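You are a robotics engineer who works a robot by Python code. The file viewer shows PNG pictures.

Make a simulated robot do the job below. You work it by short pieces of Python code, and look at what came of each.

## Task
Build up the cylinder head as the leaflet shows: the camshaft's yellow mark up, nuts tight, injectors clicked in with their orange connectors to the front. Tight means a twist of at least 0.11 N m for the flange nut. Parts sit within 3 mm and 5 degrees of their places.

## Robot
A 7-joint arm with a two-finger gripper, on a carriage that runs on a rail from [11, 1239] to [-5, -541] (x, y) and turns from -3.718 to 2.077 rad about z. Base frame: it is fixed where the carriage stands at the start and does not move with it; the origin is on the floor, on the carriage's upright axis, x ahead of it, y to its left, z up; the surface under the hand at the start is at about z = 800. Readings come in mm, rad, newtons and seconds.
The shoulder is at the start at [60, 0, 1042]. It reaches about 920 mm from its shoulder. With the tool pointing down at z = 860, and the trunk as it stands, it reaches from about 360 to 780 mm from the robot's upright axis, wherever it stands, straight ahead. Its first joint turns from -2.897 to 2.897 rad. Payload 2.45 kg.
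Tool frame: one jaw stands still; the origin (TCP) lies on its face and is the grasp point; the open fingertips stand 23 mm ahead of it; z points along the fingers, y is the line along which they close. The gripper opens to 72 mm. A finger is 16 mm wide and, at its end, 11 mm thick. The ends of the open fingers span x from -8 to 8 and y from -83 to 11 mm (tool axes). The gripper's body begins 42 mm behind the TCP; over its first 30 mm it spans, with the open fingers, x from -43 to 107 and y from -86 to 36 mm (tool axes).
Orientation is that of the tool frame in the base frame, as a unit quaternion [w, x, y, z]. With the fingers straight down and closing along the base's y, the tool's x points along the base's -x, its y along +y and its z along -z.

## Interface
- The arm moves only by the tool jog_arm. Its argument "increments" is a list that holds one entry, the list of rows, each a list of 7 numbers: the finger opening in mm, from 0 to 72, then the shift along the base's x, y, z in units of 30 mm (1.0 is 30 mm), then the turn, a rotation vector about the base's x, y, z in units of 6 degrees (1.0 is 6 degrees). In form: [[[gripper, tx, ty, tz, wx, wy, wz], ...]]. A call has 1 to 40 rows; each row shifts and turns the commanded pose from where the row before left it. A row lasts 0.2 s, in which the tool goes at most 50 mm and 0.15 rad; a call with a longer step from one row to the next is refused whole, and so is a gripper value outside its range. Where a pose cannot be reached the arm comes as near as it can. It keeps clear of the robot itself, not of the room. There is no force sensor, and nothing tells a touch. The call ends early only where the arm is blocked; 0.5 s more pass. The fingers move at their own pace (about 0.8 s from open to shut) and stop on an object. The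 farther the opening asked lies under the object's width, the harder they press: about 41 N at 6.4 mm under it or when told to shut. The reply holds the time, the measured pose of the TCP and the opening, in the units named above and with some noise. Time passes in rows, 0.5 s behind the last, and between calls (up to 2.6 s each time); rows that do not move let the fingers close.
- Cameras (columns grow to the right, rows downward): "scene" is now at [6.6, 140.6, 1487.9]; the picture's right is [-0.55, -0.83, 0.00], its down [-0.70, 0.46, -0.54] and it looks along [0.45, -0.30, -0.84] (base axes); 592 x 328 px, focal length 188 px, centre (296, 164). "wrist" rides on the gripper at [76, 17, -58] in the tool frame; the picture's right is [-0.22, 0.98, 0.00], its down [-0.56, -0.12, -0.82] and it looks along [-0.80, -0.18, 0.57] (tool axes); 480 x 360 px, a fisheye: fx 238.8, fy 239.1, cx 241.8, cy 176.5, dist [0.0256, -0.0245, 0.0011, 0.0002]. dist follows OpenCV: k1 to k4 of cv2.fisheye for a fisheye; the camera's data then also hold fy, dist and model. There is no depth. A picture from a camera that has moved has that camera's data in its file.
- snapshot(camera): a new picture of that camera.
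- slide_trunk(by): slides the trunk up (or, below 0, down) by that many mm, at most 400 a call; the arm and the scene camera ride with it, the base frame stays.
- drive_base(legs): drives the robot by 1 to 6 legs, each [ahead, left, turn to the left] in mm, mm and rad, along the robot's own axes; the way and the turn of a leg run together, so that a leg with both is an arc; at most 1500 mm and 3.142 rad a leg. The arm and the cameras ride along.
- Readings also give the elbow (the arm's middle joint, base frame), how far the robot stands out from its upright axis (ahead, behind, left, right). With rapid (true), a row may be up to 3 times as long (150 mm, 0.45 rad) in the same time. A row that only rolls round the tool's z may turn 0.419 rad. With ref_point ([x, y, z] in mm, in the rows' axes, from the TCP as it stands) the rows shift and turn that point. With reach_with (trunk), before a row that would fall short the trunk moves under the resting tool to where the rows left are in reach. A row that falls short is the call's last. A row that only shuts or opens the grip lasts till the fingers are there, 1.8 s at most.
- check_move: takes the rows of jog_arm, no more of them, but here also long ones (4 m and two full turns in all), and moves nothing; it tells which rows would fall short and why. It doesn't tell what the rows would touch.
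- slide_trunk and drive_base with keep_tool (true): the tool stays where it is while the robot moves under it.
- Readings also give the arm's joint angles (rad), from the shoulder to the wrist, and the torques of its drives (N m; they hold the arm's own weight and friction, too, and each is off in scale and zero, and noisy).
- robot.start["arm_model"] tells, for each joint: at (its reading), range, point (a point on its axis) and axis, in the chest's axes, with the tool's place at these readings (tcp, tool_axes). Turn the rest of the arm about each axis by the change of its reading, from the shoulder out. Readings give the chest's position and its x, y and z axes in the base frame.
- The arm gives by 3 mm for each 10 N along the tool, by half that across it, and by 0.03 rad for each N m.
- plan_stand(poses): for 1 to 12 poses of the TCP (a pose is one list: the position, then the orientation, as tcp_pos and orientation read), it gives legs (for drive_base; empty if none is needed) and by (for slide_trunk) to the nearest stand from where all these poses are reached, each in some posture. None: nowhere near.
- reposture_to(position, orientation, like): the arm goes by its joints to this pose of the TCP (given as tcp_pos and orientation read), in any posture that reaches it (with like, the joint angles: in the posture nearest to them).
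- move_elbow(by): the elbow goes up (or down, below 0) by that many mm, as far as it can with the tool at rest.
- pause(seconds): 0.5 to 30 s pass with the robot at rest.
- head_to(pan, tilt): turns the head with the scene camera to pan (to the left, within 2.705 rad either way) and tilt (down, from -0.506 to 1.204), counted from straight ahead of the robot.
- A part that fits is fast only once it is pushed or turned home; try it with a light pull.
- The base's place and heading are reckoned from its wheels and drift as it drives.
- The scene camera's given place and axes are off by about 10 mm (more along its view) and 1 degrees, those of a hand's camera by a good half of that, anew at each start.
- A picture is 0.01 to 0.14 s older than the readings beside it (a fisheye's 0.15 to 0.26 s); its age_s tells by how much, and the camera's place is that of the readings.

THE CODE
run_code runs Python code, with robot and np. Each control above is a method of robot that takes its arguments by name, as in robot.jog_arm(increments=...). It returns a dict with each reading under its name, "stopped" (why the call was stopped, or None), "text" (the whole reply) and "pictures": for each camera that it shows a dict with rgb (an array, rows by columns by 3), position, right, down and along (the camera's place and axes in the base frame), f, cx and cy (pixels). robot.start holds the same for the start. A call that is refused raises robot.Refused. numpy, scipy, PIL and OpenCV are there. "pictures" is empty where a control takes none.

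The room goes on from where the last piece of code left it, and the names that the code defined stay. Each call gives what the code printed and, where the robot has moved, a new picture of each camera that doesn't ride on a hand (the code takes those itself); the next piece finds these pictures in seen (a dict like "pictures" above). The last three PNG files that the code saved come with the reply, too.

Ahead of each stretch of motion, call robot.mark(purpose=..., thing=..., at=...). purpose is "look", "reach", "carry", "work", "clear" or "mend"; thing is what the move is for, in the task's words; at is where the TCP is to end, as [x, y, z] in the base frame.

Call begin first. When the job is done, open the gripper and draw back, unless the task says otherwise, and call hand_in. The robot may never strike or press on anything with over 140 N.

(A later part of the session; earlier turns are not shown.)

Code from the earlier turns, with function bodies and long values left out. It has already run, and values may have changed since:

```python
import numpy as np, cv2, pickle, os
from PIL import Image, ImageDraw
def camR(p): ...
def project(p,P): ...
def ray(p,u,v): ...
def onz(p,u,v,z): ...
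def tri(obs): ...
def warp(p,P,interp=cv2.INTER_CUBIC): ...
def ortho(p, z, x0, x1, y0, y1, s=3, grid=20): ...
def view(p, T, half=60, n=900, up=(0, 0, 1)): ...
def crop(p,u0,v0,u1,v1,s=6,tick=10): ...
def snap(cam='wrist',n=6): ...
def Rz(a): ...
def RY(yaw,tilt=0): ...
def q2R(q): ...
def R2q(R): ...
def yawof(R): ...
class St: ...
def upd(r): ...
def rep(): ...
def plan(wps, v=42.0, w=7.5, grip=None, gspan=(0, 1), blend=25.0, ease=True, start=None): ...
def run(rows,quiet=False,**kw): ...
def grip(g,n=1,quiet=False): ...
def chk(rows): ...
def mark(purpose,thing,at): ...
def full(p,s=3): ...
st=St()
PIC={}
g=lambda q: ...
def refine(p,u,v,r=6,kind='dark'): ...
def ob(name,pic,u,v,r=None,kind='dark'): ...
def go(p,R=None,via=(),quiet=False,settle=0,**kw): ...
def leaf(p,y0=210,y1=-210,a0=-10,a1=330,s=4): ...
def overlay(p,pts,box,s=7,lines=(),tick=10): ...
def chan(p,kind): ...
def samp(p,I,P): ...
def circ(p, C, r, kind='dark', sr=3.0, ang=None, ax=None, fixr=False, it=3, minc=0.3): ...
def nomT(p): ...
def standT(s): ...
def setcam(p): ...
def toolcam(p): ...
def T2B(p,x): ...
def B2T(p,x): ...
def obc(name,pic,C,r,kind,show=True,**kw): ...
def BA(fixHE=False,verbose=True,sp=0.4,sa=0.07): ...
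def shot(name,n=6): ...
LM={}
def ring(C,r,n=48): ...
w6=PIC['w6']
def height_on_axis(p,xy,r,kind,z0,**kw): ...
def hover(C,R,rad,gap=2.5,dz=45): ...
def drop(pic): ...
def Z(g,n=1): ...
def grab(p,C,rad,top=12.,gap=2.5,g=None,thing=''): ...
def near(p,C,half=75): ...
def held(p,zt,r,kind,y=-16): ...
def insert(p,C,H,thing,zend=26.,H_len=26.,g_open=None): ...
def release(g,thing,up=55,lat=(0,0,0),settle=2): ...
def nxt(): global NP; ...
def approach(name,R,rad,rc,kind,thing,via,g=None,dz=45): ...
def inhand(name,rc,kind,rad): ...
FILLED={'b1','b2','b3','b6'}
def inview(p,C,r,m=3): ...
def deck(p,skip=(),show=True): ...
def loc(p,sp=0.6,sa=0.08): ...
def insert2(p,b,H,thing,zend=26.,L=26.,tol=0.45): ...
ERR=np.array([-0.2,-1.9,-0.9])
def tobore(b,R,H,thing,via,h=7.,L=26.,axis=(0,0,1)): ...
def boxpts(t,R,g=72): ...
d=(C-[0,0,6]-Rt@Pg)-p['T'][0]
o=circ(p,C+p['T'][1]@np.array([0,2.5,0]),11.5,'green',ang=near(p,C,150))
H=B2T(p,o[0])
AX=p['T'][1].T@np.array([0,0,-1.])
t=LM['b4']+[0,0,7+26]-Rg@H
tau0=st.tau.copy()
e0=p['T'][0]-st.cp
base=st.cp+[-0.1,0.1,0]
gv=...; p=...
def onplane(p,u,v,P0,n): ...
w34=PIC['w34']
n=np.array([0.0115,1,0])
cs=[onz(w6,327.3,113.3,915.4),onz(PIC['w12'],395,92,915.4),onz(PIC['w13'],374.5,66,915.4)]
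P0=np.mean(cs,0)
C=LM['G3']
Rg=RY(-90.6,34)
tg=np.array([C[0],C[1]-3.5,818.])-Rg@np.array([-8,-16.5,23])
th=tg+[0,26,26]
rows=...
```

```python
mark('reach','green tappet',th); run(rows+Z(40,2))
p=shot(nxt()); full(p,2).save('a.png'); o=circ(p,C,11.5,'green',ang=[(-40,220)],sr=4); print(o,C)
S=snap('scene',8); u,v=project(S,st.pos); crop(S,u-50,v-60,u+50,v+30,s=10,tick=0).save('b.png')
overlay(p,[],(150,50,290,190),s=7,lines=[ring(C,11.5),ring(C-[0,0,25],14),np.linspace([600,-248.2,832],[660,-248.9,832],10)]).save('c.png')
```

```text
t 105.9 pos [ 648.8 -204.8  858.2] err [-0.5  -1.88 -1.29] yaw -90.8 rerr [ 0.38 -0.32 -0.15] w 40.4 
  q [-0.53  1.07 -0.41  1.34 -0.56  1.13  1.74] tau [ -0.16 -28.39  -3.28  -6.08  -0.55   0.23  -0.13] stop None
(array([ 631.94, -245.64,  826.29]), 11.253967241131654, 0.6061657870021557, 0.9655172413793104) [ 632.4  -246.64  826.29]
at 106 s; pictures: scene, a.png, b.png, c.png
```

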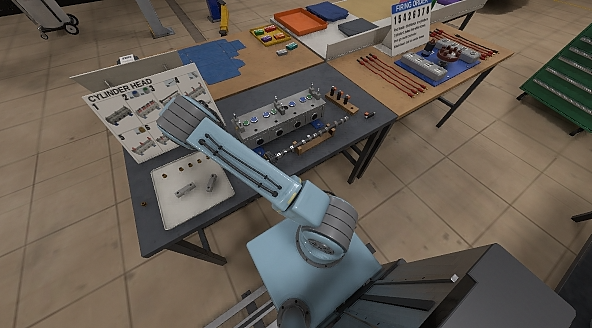

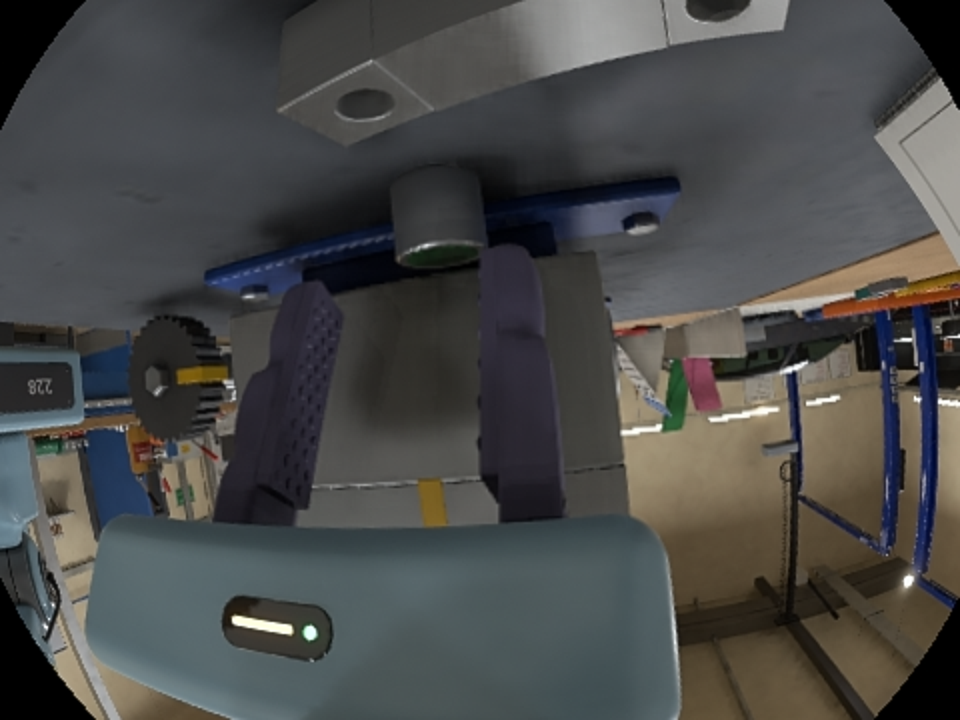

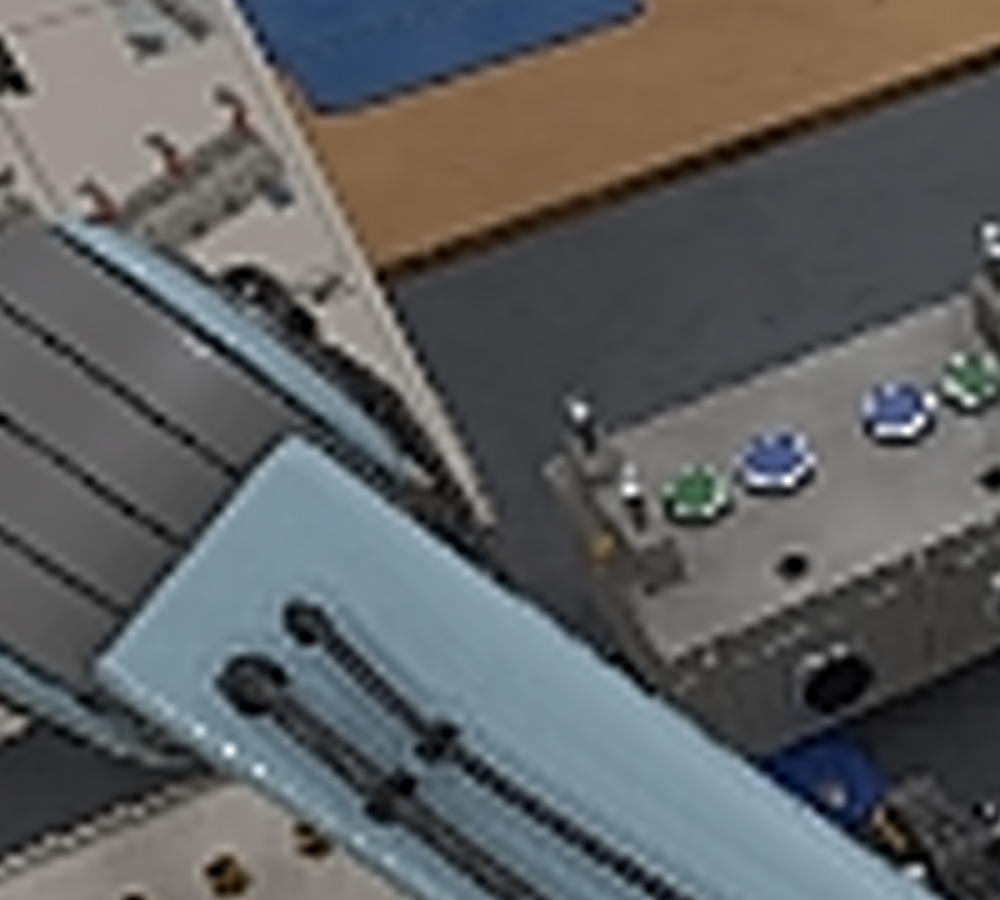

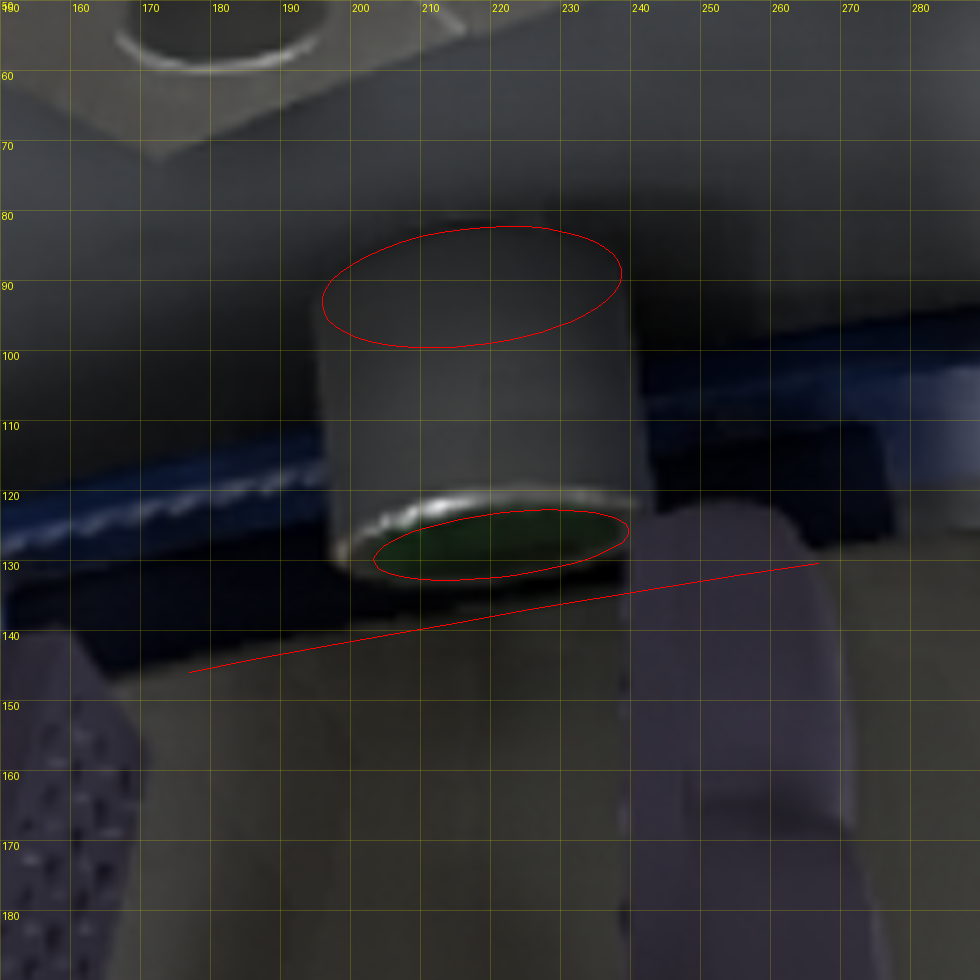

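```python
t=st.cp+(tg-p['T'][0])+[0,0,0.5]; print(t-st.cp); tau0=st.tau.copy(); e0=st.pos-st.cp
mark('reach','green tappet',tg)
run(plan([(t+[0,9,7],None),(t,None)],v=[14,6],ease=False)+Z(40)); print(st.tau-tau0,st.pos-st.cp-e0)
if np.abs(st.pos-st.cp-e0).max()<2.5:
    run(Z(20,2)); p=shot(nxt()); full(p,2).save('a.png')
```

```text
[ -0.37 -25.9  -25.59]
t 107.1 pos [ 648.8 -231.   832.8] err [-0.14 -2.17 -1.11] yaw -90.8 rerr [ 0.38 -0.32 -0.15] w 40.4 
  q [-0.49  1.11 -0.41  1.36 -0.54  1.04  1.76] tau [  0.03 -28.4   -3.5   -5.65  -0.49   0.18  -0.13] stop None
[ 0.19 -0.01 -0.22  0.43  0.06 -0.05  0.  ] [ 0.37 -0.3   0.19]
t 108.2 pos [ 648.8 -231.1  832.8] err [-0.14 -2.27 -1.11] yaw -90.8 rerr [ 0.38 -0.32 -0.15] w 27.2 
  q [-0.49  1.11 -0.41  1.37 -0.54  1.04  1.76] tau [ -0.06 -28.11  -3.56  -5.97  -0.54   0.21  -0.05] stop None
at 108 s; pictures: scene, a.png
```

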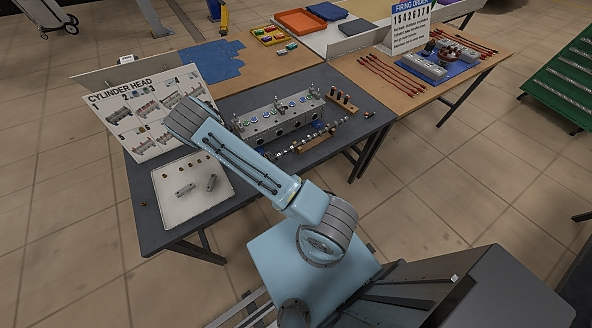

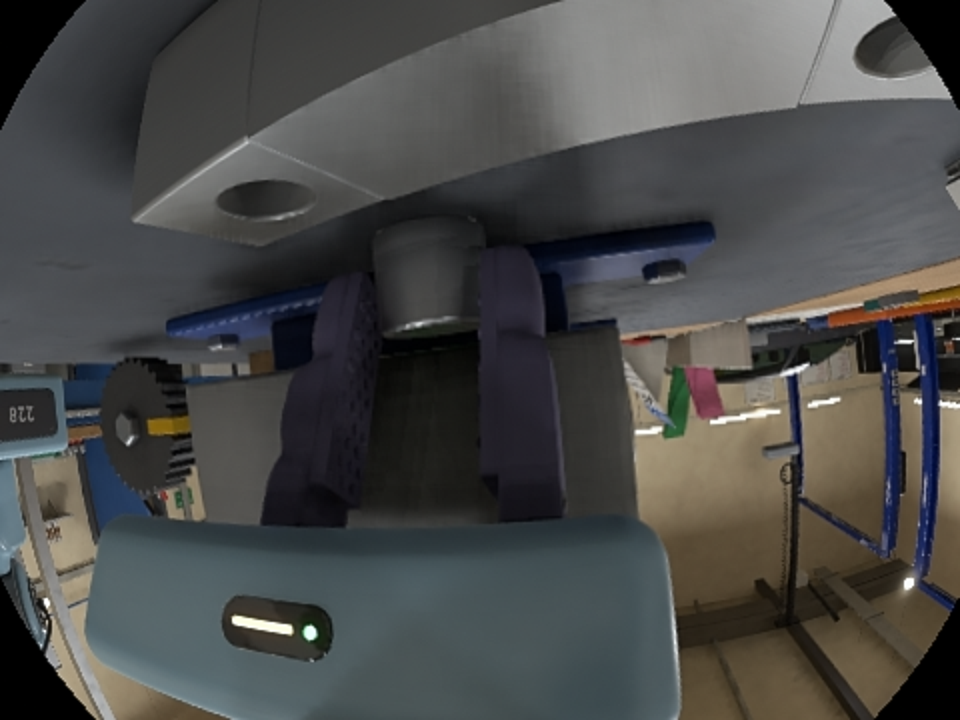

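```python
Tp,Rt=p['T']; Cg=C+Rt@np.array([0,2.5,0]); Cn=np.array([575,-196,826.3]); d=Cn-Cg; c0=st.cp.copy(); e=Tp-st.cp
mark('carry','green tappet',Tp+d)
run(plan([(c0+[0,20,2],None),(c0+d+[6,-3,4],None),(c0+d+[0,0,0.3],None)],v=[12,25,6]))
Rv=RY(-88); Hd=np.array([0,-16.2,12.5]); tv=Cn-Rv@Hd
mark('reach','green tappet',tv)
st.g=38.; rows=Z(38)+plan([(st.cp+[2.2,0,1],None),((st.cp+[2.2,0,0]+tv-e)/2+[0,0,4],RY(-89.3,17)),(tv-e,Rv)],v=20,w=7)+Z(38,2)
run(rows); p=shot(nxt()); full(p,2).save('a.png')
o=circ(p,Cn,11.5,'green',ang=near(p,Cn,150),sr=4); print(o,B2T(p,o[0]))
```

```text
t 110.1 pos [ 588.5 -180.   833.1] err [-0.54 -1.85 -1.1 ] yaw -90.8 rerr [ 0.38 -0.32 -0.15] w 27.2 
  q [-0.62  1.03 -0.39  1.56 -0.54  0.98  1.92] tau [  0.06 -26.47  -3.18  -5.56  -0.47   0.42  -0.11] stop None
t 112.5 pos [ 590.8 -194.2  841. ] err [-0.02 -1.03  1.04] yaw -88.1 rerr [ 0.24 -0.08 -0.06] w 38.3 
  q [-0.15  0.87  0.04  1.7  -0.22  0.66  1.59] tau [ -0.11 -24.92   0.96  -5.8   -0.03   0.32  -0.03] stop None
(array([ 574.16, -196.36,  826.3 ]), 11.43686576317254, 0.07935074248046714, 1.0) [ -0.5  -16.95  13.87]
at 112 s; pictures: scene, a.png
```

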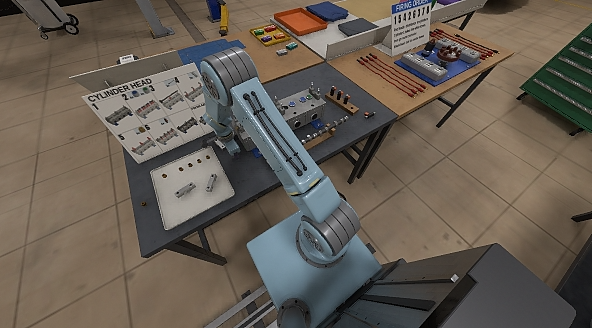

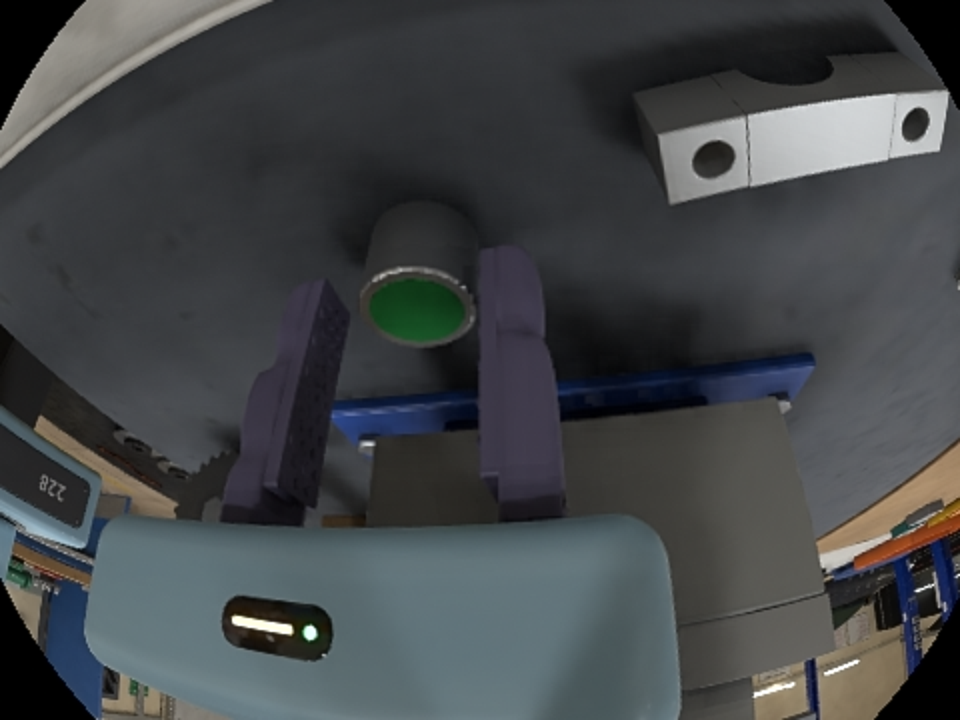

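```python
obc('cCa',p['name'],LM['cCa'],4.5,'dark'); obc('cCb',p['name'],LM['cCb'],4.5,'dark')
LM['G3n']=o[0]; mark('reach','green tappet',st.pos-[0,0,1])
run([[38.,0,0,-1/30,0,0,0]]+Z(20,2)); H=inhand('G3n',11.5,'green',14)
p=tobore('b5',RY(-84),H,'green tappet',[(st.cp+[0,4,70],None),([592,-195,1000],RY(-87)),([605,-270,1028],RY(-86)),([625,-440,1025],RY(-84))])
if p is not None:
    H=held(p,H[2],11.5,'green',-14)[0]; print(H,B2T(p,LM['b5']))
```

```text
cCa w40 [ 642.92 -167.16  820.41] r 4.67 res 0.06 ok 1.00
cCb w40 [ 696.03 -155.9   820.44] r 4.73 res 0.06 ok 1.00
t 113.7 pos [ 590.6 -195.1  837.1] err [-0.22 -1.93 -1.86] yaw -88.1 rerr [ 0.24 -0.08 -0.06] w 27.0 
  q [-0.15  0.87  0.04  1.7  -0.21  0.65  1.59] tau [ -0.14 -25.24   0.67  -5.78  -0.09   0.26   0.  ] stop None
held (array([  0.76, -13.8 ,  11.  ]), 11.402379372923464, 0.061892584695208086, 1.0) [ -0.44 -17.04  11.  ]
t 117.4 pos [ 629.7 -495.8  959.3] err [ 0.11 -0.45 -1.03] yaw -84.3 rerr [ 0.24  0.09 -0.32] w 27.0 
  q [ 0.36  0.81  0.03  1.37 -0.33  1.13  0.84] tau [ -0.15 -26.89   0.57  -8.14  -0.19   0.28   0.01] stop None
deck marks ['i3']
loc [-0.32  0.12  0.13  0.    0.01 -0.  ] {'i3': 0.0}
b5 (array([ 612.23, -500.55,  915.43]), 14.55, 0.10123634676281146, 0.9411764705882353) [ 615.59 -497.93  915.43]
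[  0.76 -13.8   11.  ] [ -0.24 -14.66  44.21]
at 117 s; pictures: scene, a.png
```

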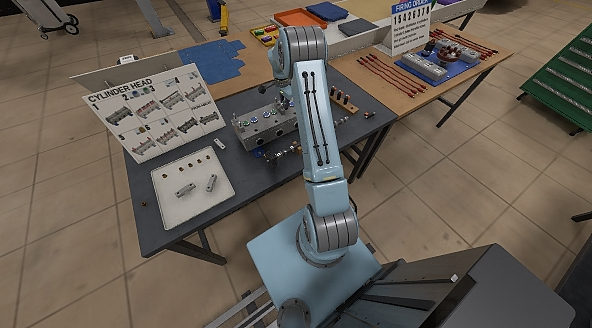

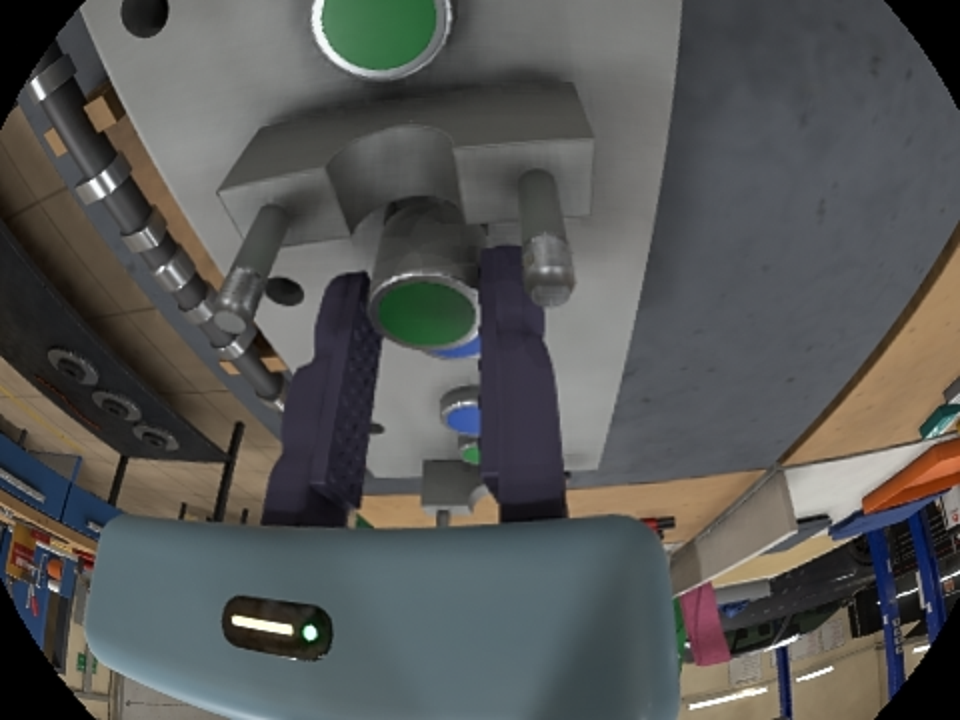

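```python
print(circ(p,LM['i2'],7.3,'dark'),LM['i2'])
H=np.array([0.0,-14.05,11.7])
if insert2(p,'b5',H,'green tappet',zend=25.5):
    FILLED.add('b5'); release(36,'green tappet',up=72); p=shot(nxt()); full(p,2).save('b.png'); deck(p); loc(p)
    print(height_on_axis(p,LM['b5'][:2],11.4,'green',922))
```

```text
(array([ 560.77, -416.28,  915.41]), 7.276102854668812, 0.05911418838562543, 0.5972222222222222) [ 560.53 -416.33  915.41]
corr [-0.59 -0.3  -0.  ] gap 6.5
give [-0.13  0.    0.18] [-0.02  0.17 -0.35  0.   -0.05 -0.02 -0.02]
give [-0.83  0.8  -1.12] [ 0.06  0.31 -0.25  0.66  0.1  -0.2   0.01]
t 121.1 pos [ 628.2 -497.2 1013.7] err [-1.99 -1.68  0.08] yaw -83.8 rerr [0.15 0.17 0.16] w 36.4 
  q [ 0.37  0.75  0.05  1.32 -0.39  1.27  0.79] tau [  0.2  -25.46   0.63  -8.26  -0.12   0.12  -0.01] stop None
deck marks ['i3']
loc [ 0.47  0.72 -0.7   0.03 -0.03 -0.01] {'i3': 0.2}
(array([ 615.63, -497.95,  923.88]), 11.250900510784556)
at 121 s; pictures: scene, b.png
```

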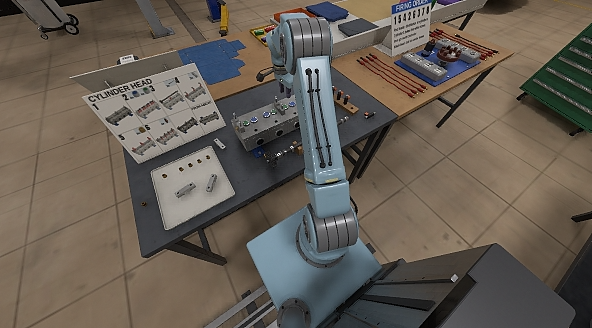

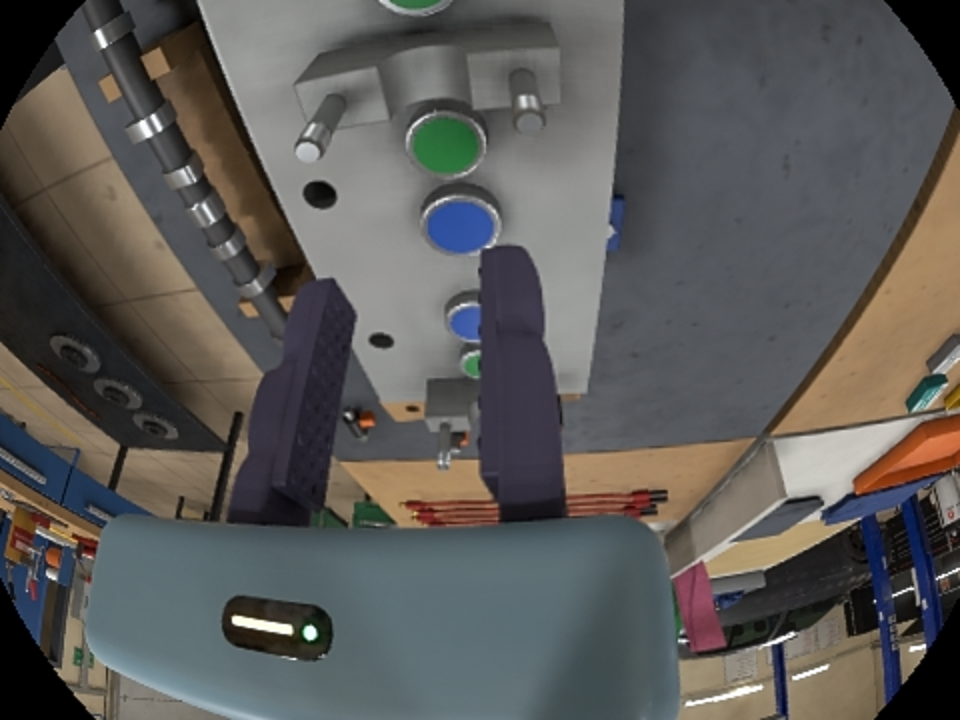

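```python
for k,q in PIC.items(): print(k,q['T'][0].round(0),'%.0f'%yawof(q['T'][1]),end=' | ')
def ortho_y(p,y,x0,x1,z0,z1,s=5,grid=10):
    xs=x0+(np.arange(int((x1-x0)*s))+.5)/s; zs=z1-(np.arange(int((z1-z0)*s))+.5)/s
    ZZ,X=np.meshgrid(zs,xs,indexing='ij'); im=Image.fromarray(warp(p,np.stack([X,np.full_like(X,y),ZZ],-1)))
    d=ImageDraw.Draw(im,'RGBA')
    for x in np.arange(np.ceil(x0/grid)*grid,x1,grid): c=(x-x0)*s; d.line([(c,0),(c,im.height)],fill=(255,255,0,45)); d.text((c+2,2),'%d'%x,fill=(255,255,0,255))
    for z in np.arange(np.ceil(z0/grid)*grid,z1,grid): c=(z1-z)*s; d.line([(0,c),(im.width,c)],fill=(255,255,0,45)); d.text((2,c),'%d'%z,fill=(255,255,0,255))
    return im
def gam(im,g=0.6): return Image.fromarray((255*(np.asarray(im)/255.)**g).astype(np.uint8))
print(tri([(PIC['w29'],224.5,206),(PIC['w34'],89,187.5),(PIC['w38'],77,189.5),(PIC['w14'],17,218)]))
im=Image.new('RGB',(1800,1200))
for i,q in enumerate(['w29','w34','w38','w39','w14','w1']): im.paste(gam(ortho_y(PIC[q],-307,385,505,785,905)),(600*(i%3),600*(i//3)))
im.save('a.png')
im=Image.new('RGB',(1800,1500))
for i,q in enumerate(['w0','w37','w42','w33','w31']): im.paste(gam(ortho(PIC[q],843,410,485,-740,-290,s=4,grid=10),0.8),(0,300*i))
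im.save('b.png')
```

```text
w0 [ 426. -210. 1157.] -0 | w1 [ 540.  -90. 1090.] 0 | w2 [669.  10. 960.] -0 | w3 [718.  39. 861.] -0 | w4 [732.  87. 854.] -0 | w5 [733.  94. 836.] -0 | w6 [ 604. -328. 1030.] 85 | w7 [ 604. -295.  970.] 85 | w8 [ 604. -295.  945.] 85 | w9 [ 601. -305.  999.] 85 | w10 [549. -93. 869.] 85 | w11 [550. -97. 840.] 85 | w12 [ 606. -322.  971.] 45 | w13 [ 605. -323. 1005.] 45 | w14 [373.  37. 869.] -0 | w15 [372.  36. 836.] 0 | w16 [ 617. -382.  971.] 0 | w17 [ 616. -380. 1005.] -0 | w18 [414. 184. 871.] -30 | w19 [415. 183. 838.] -30 | w20 [ 619. -520.  972.] -0 | w21 [ 617. -518.  952.] -0 | w22 [ 616. -519. 1009.] -0 | w23 [492. 231. 870.] -25 | w24 [491. 231. 838.] -25 | w25 [ 617. -580.  958.] -0 | w26 [ 614. -582.  956.] -0 | w27 [ 615. -581.  956.] -0 | w28 [ 615. -581. 1009.] -0 | w29 [ 453. -225.  870.] -80 | w30 [ 452. -226.  839.] -80 | w31 [ 629. -632.  960.] -82 | w32 [ 628. -633.  957.] -82 | w33 [ 630. -623. 1008.] -82 | w34 [ 539. -204.  867.] -63 | w35 [ 540. -204.  837.] -63 | w36 [ 630. -430.  959.] -84 | w37 [ 632. -419. 1014.] -84 | w38 [ 649. -205.  859.] -91 | w39 [ 649. -231.  833.] -91 | w40 [ 591. -195.  840.] -88 | w41 [ 591. -195.  837.] -88 | w42 [ 630. -496.  960.] -84 | w43 [ 630. -497. 1013.] -84 | (array([ 437.38, -297.5 ,  845.73]), [0.2815020174043967, 0.34242001395527255, 0.4736747626197743, 0.44326977469192325])
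at 121 s; pictures: a.png, b.png
```

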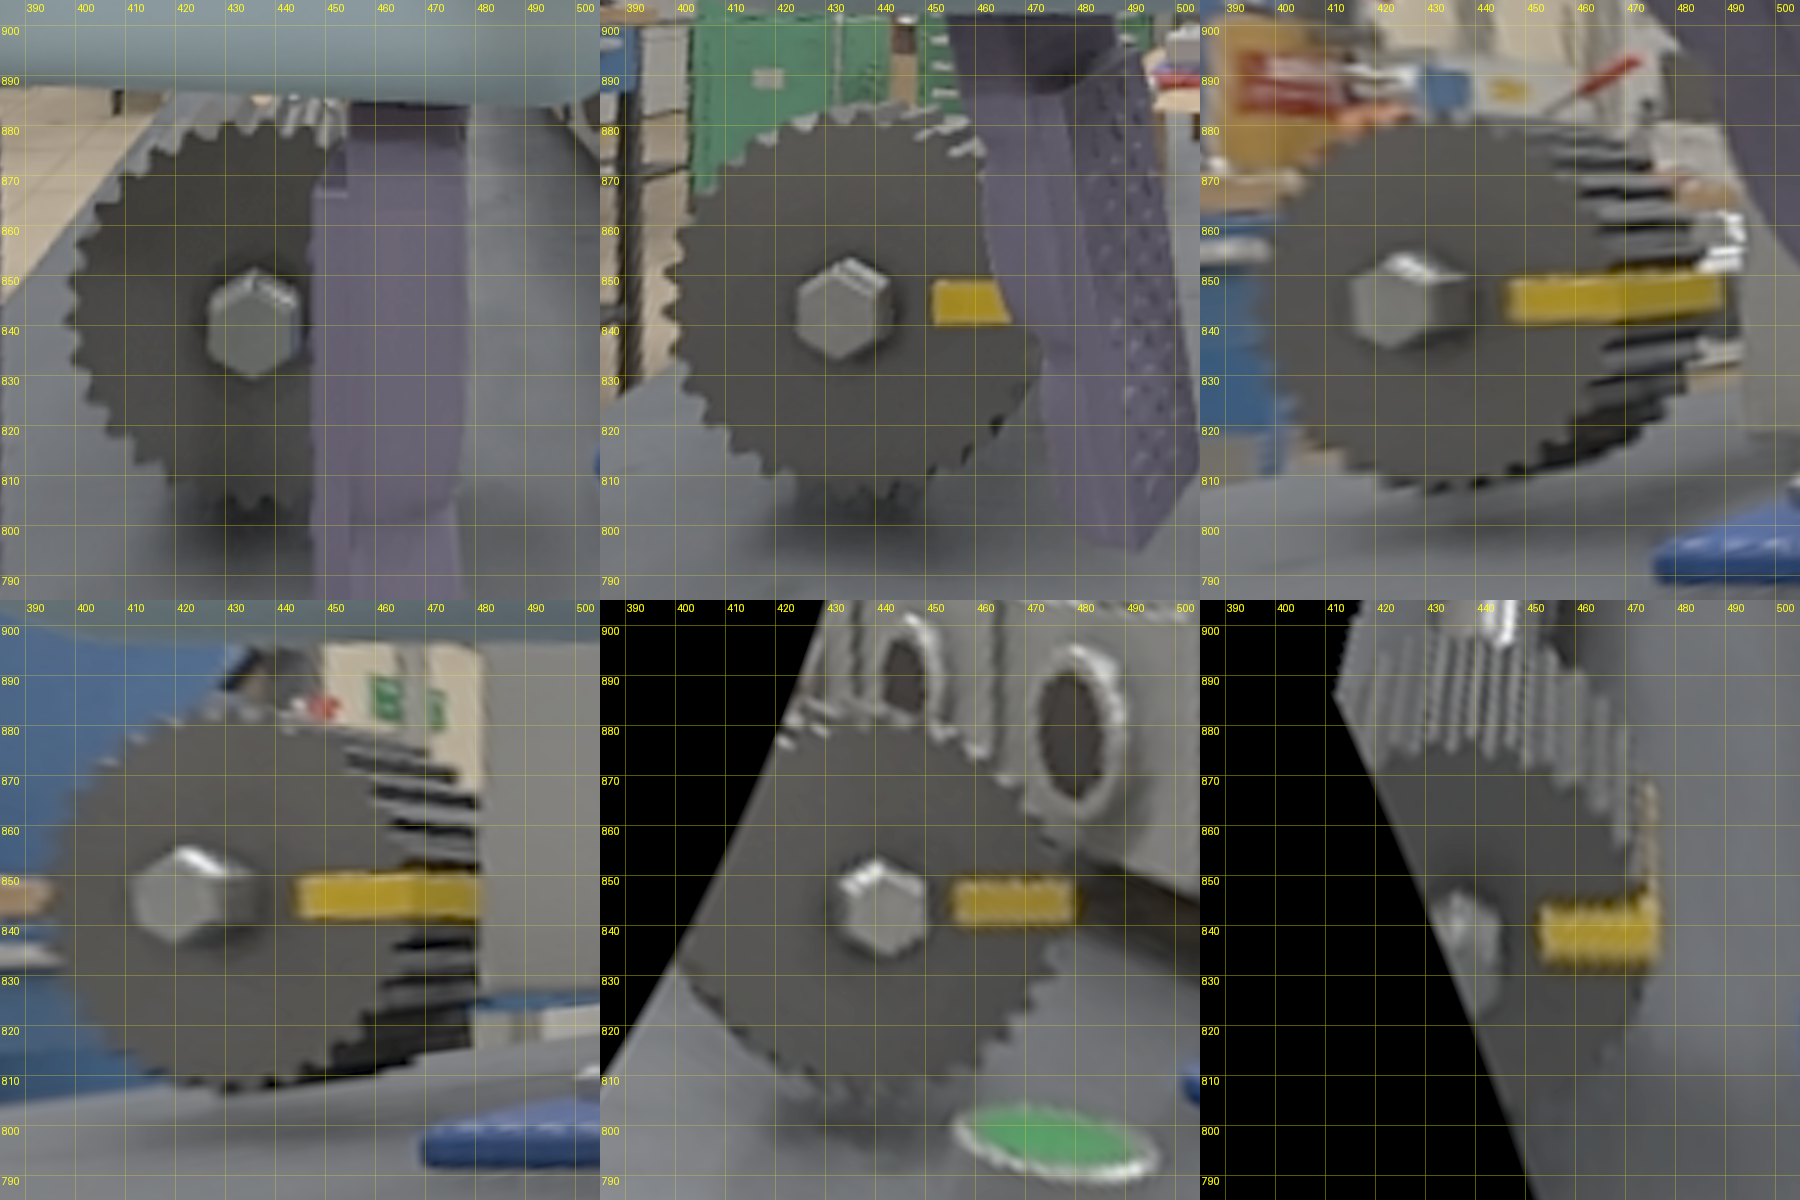

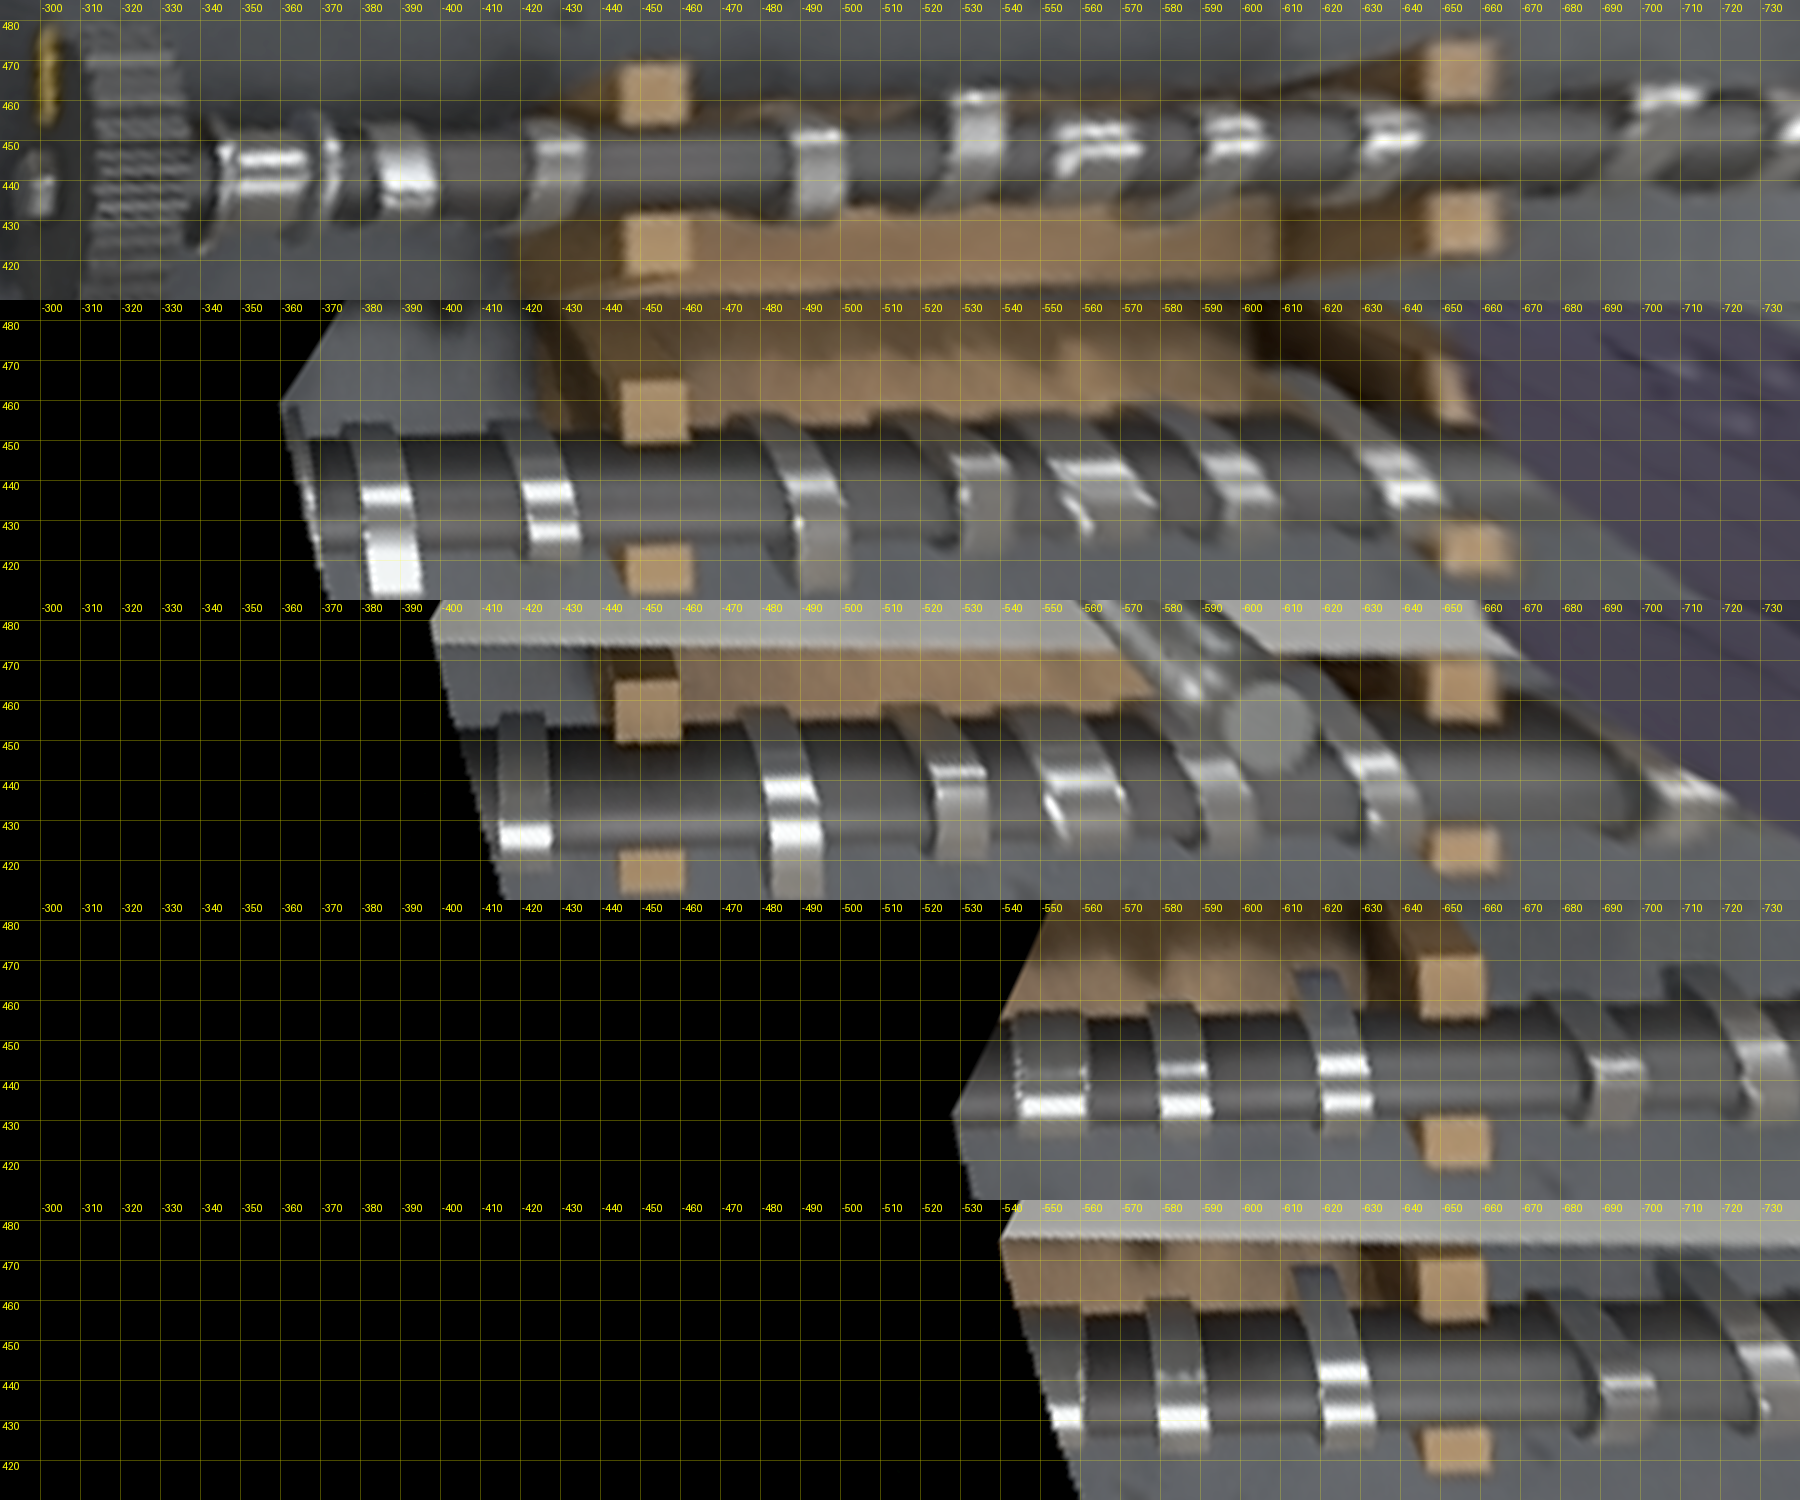

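```python
B=np.array([LM['b%d'%i] for i in range(1,9)]); print(B,np.array([LM['i%d'%i] for i in range(1,5)]))
mid=B.mean(0); ax=np.linalg.svd(B-mid)[2][0]; ax[2]=0; ax/=np.linalg.norm(ax); ax*=-np.sign(ax[1]); cr=np.array([-ax[1],ax[0],0]); print(mid,ax,cr,(B-mid)@ax,(B-mid)@cr)
def HP(a,c,z): return np.array([mid[0],mid[1],0])+a*ax+c*cr+[0,0,z]
STUD={'s%d%s'%(i+1,'fb'[j]):HP(200*(i-1),27*(2*j-1),971) for i in range(3) for j in range(2)}
def sheet(items,half=9,n=200,cols=9):
    im=Image.new('RGB',(cols*n,((len(items)-1)//cols+1)*n))
    for i,(lab,q,C) in enumerate(items):
        t=ortho(PIC[q],C[2],C[0]-half,C[0]+half,C[1]-half,C[1]+half,s=n/2/half,grid=0); d=ImageDraw.Draw(t); d.text((2,2),lab+' '+q,fill=(255,255,0)); d.line([(n/2-6,n/2),(n/2+6,n/2)],fill=(255,0,0)); d.line([(n/2,n/2-6),(n/2,n/2+6)],fill=(255,0,0))
        im.paste(t,((i%cols)*n,(i//cols)*n))
    return im
items=[(s,q,C) for s,C in STUD.items() for q in PIC if PIC[q]['position'][2]>1045 and np.linalg.norm(PIC[q]['position']-C)<235 and inview(PIC[q],C,5)]
sheet(items).save('a.png'); print(len(items))
im=Image.new('RGB',(1800,1000))
for i,(q,a) in enumerate([('w43',0),('w37',0),('w22',0),('w17',-200),('w9',-200),('w33',200)]):
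    C=HP(a,0,937.5); im.paste(ortho(PIC[q],937.5,C[0]-50,C[0]+50,C[1]-30,C[1]+30,s=5,grid=10),(300*i,0))
    im.paste(ortho(PIC[q],935.5,C[0]-50,C[0]+50,C[1]-30,C[1]+30,s=5,grid=10),(300*i,500))
im.save('b.png')
```

```text
[[ 617.46 -297.98  915.39]
 [ 617.02 -335.97  915.4 ]
 [ 616.53 -397.88  915.4 ]
 [ 616.28 -435.91  915.42]
 [ 615.59 -497.93  915.43]
 [ 615.26 -535.8   915.4 ]
 [ 614.8  -597.76  915.4 ]
 [ 614.46 -635.68  915.39]] [[ 561.29 -316.44  915.41]
 [ 560.53 -416.33  915.41]
 [ 559.75 -516.29  915.4 ]
 [ 558.79 -616.15  915.38]]
[ 615.92 -466.86  915.4 ] [-0.01 -1.    0.  ] [ 1.   -0.01  0.  ] [-168.89 -130.9   -68.99  -30.96   31.07   68.94  130.9   168.83] [ 0.05 -0.06 -0.01  0.08 -0.06 -0.05  0.03  0.02]
24
at 121 s; pictures: a.png, b.png
```

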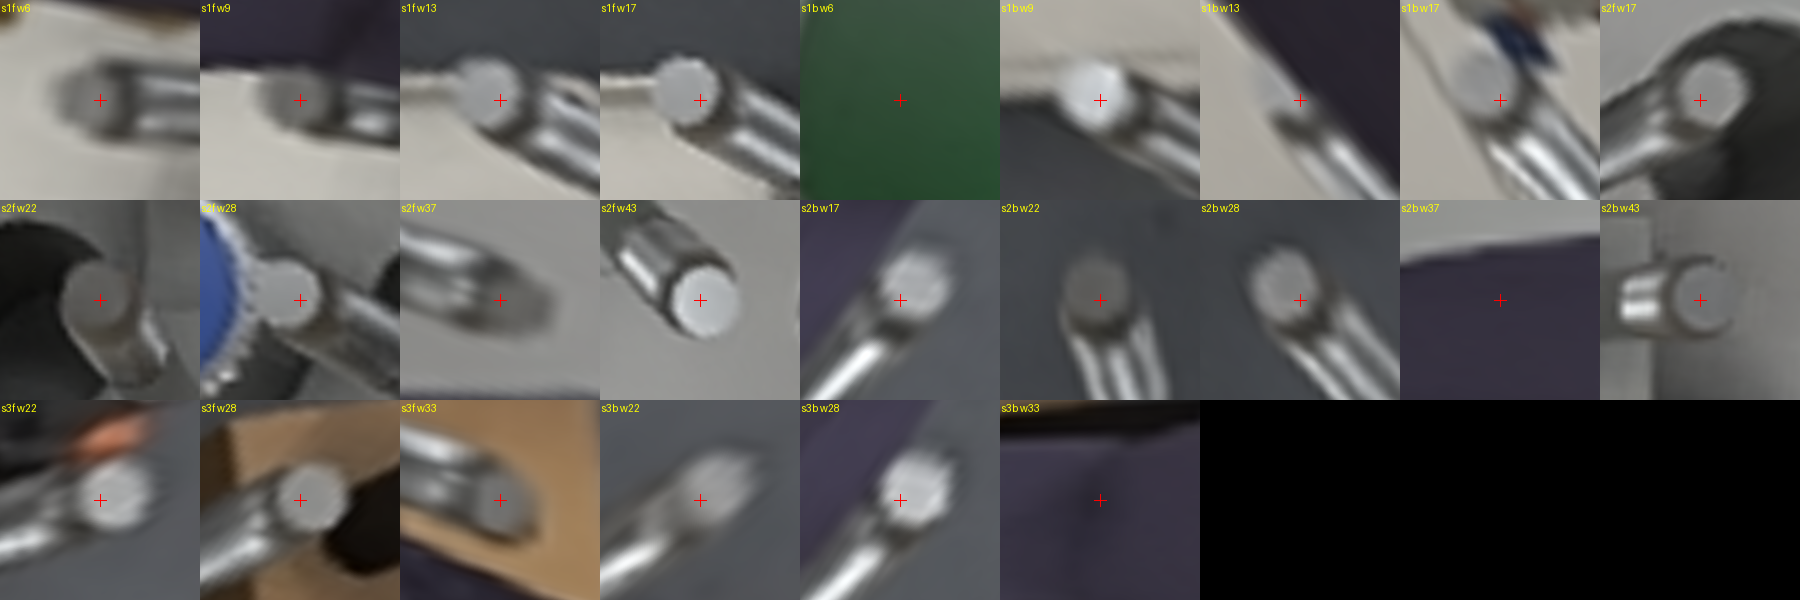

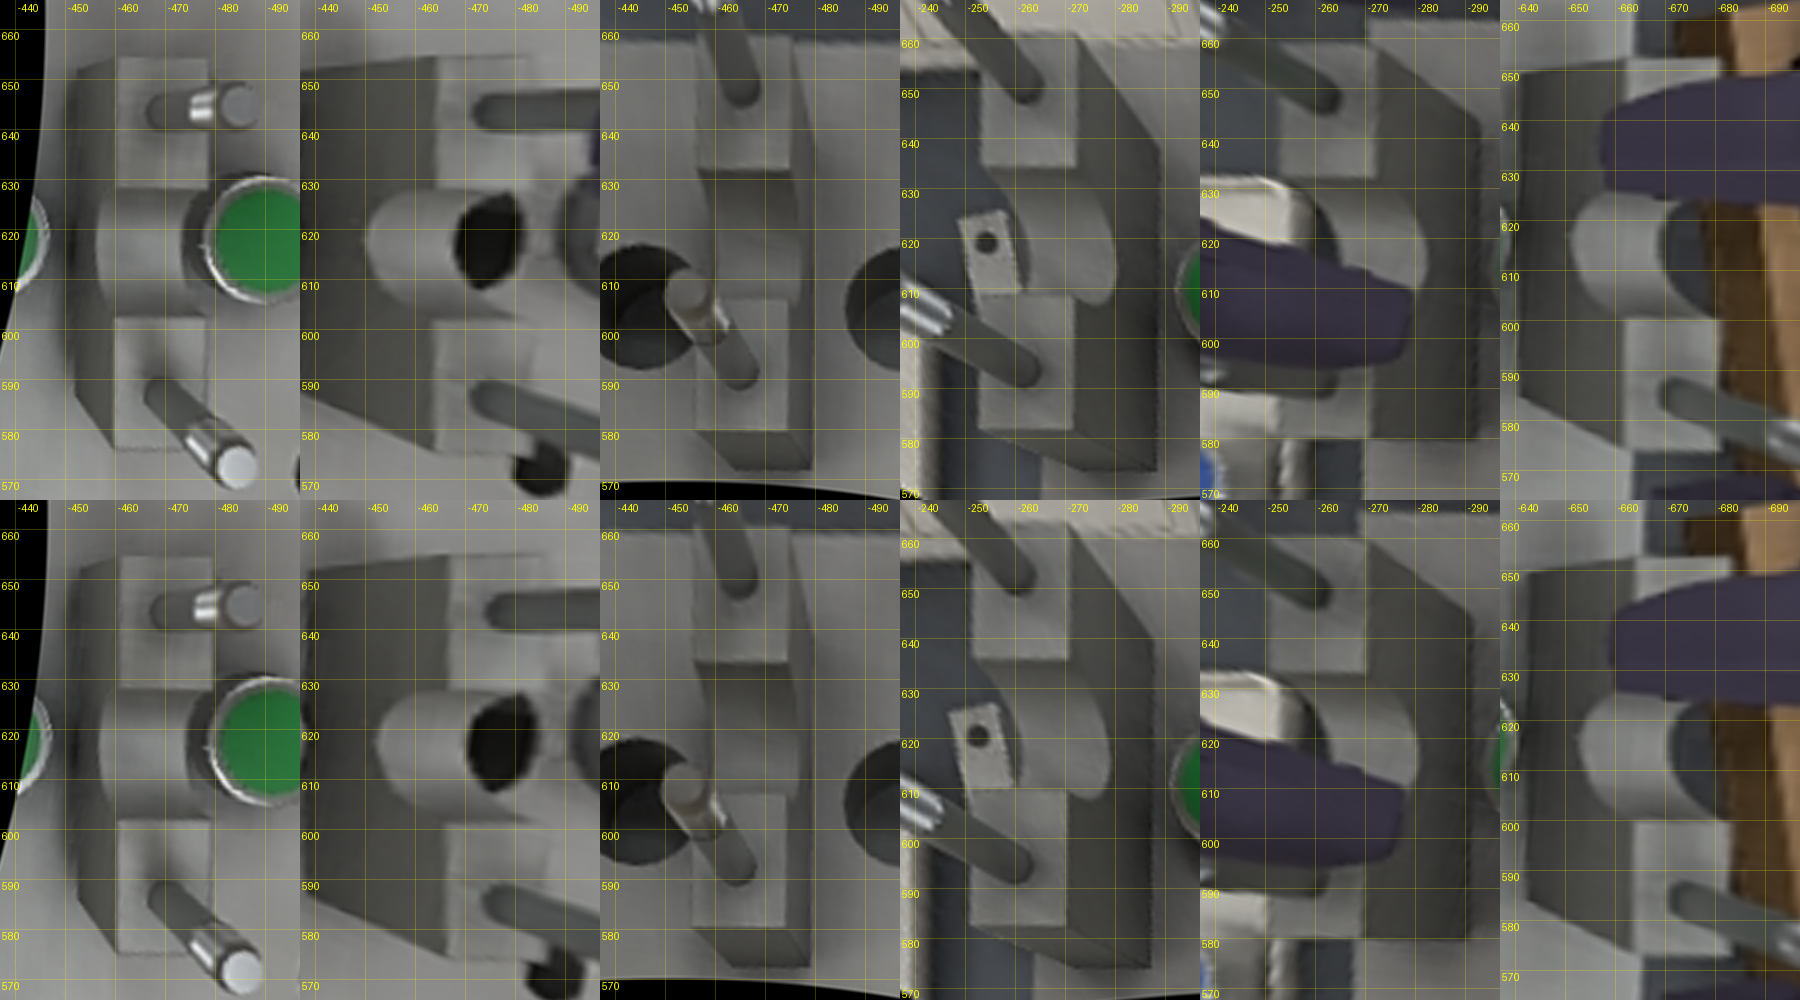

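```python
STUD={'s%d%s'%(i+1,'fb'[j]):HP(200*(i-1),27*(2*j-1),972.4) for i in range(3) for j in range(2)}
def Rcam(u,psi):
    u=np.asarray(u,float)/np.linalg.norm(u); c=np.cross(u,[0,0,1.]); c/=np.linalg.norm(c); up=np.cross(c,u); z=-(np.sin(np.radians(psi))*c+np.cos(np.radians(psi))*up)
    return np.array([u,np.cross(z,u),z]).T
U=np.array([-0.025,1,0]); G=np.array([442.6,-502,845.6]); Hc=np.array([0,-10,15.])
def cpose(G,u,psi,gap=0,back=0):
    R=Rcam(u,psi); return G-R@(Hc+[0,-gap,back]),R
th,Rh=cpose(G,U,18,3,50)
wp=[([540,-497,1015],Rcam(U,6)),cpose(G,U,15,3,100),(th,Rh),cpose(G,U,18)]+[cpose(G,U,a) for a in (6,-6,-18,-30,-42,-54)]
rows=plan(wp); print(len(rows)); chk(rows)
print(tri([(PIC['w0'],115.5,30),(PIC['w37'],88,35.5)]))
crop(PIC['w43'],30,0,160,170,s=6).save('a.png'); crop(PIC['w37'],20,0,160,170,s=6).save('b.png')
```

```text
18
every row is in reach
(array([ 422.06, -464.86,  765.46]), [0.30178741935549647, 0.4046504472002661])
at 121 s; pictures: scene, a.png, b.png
```

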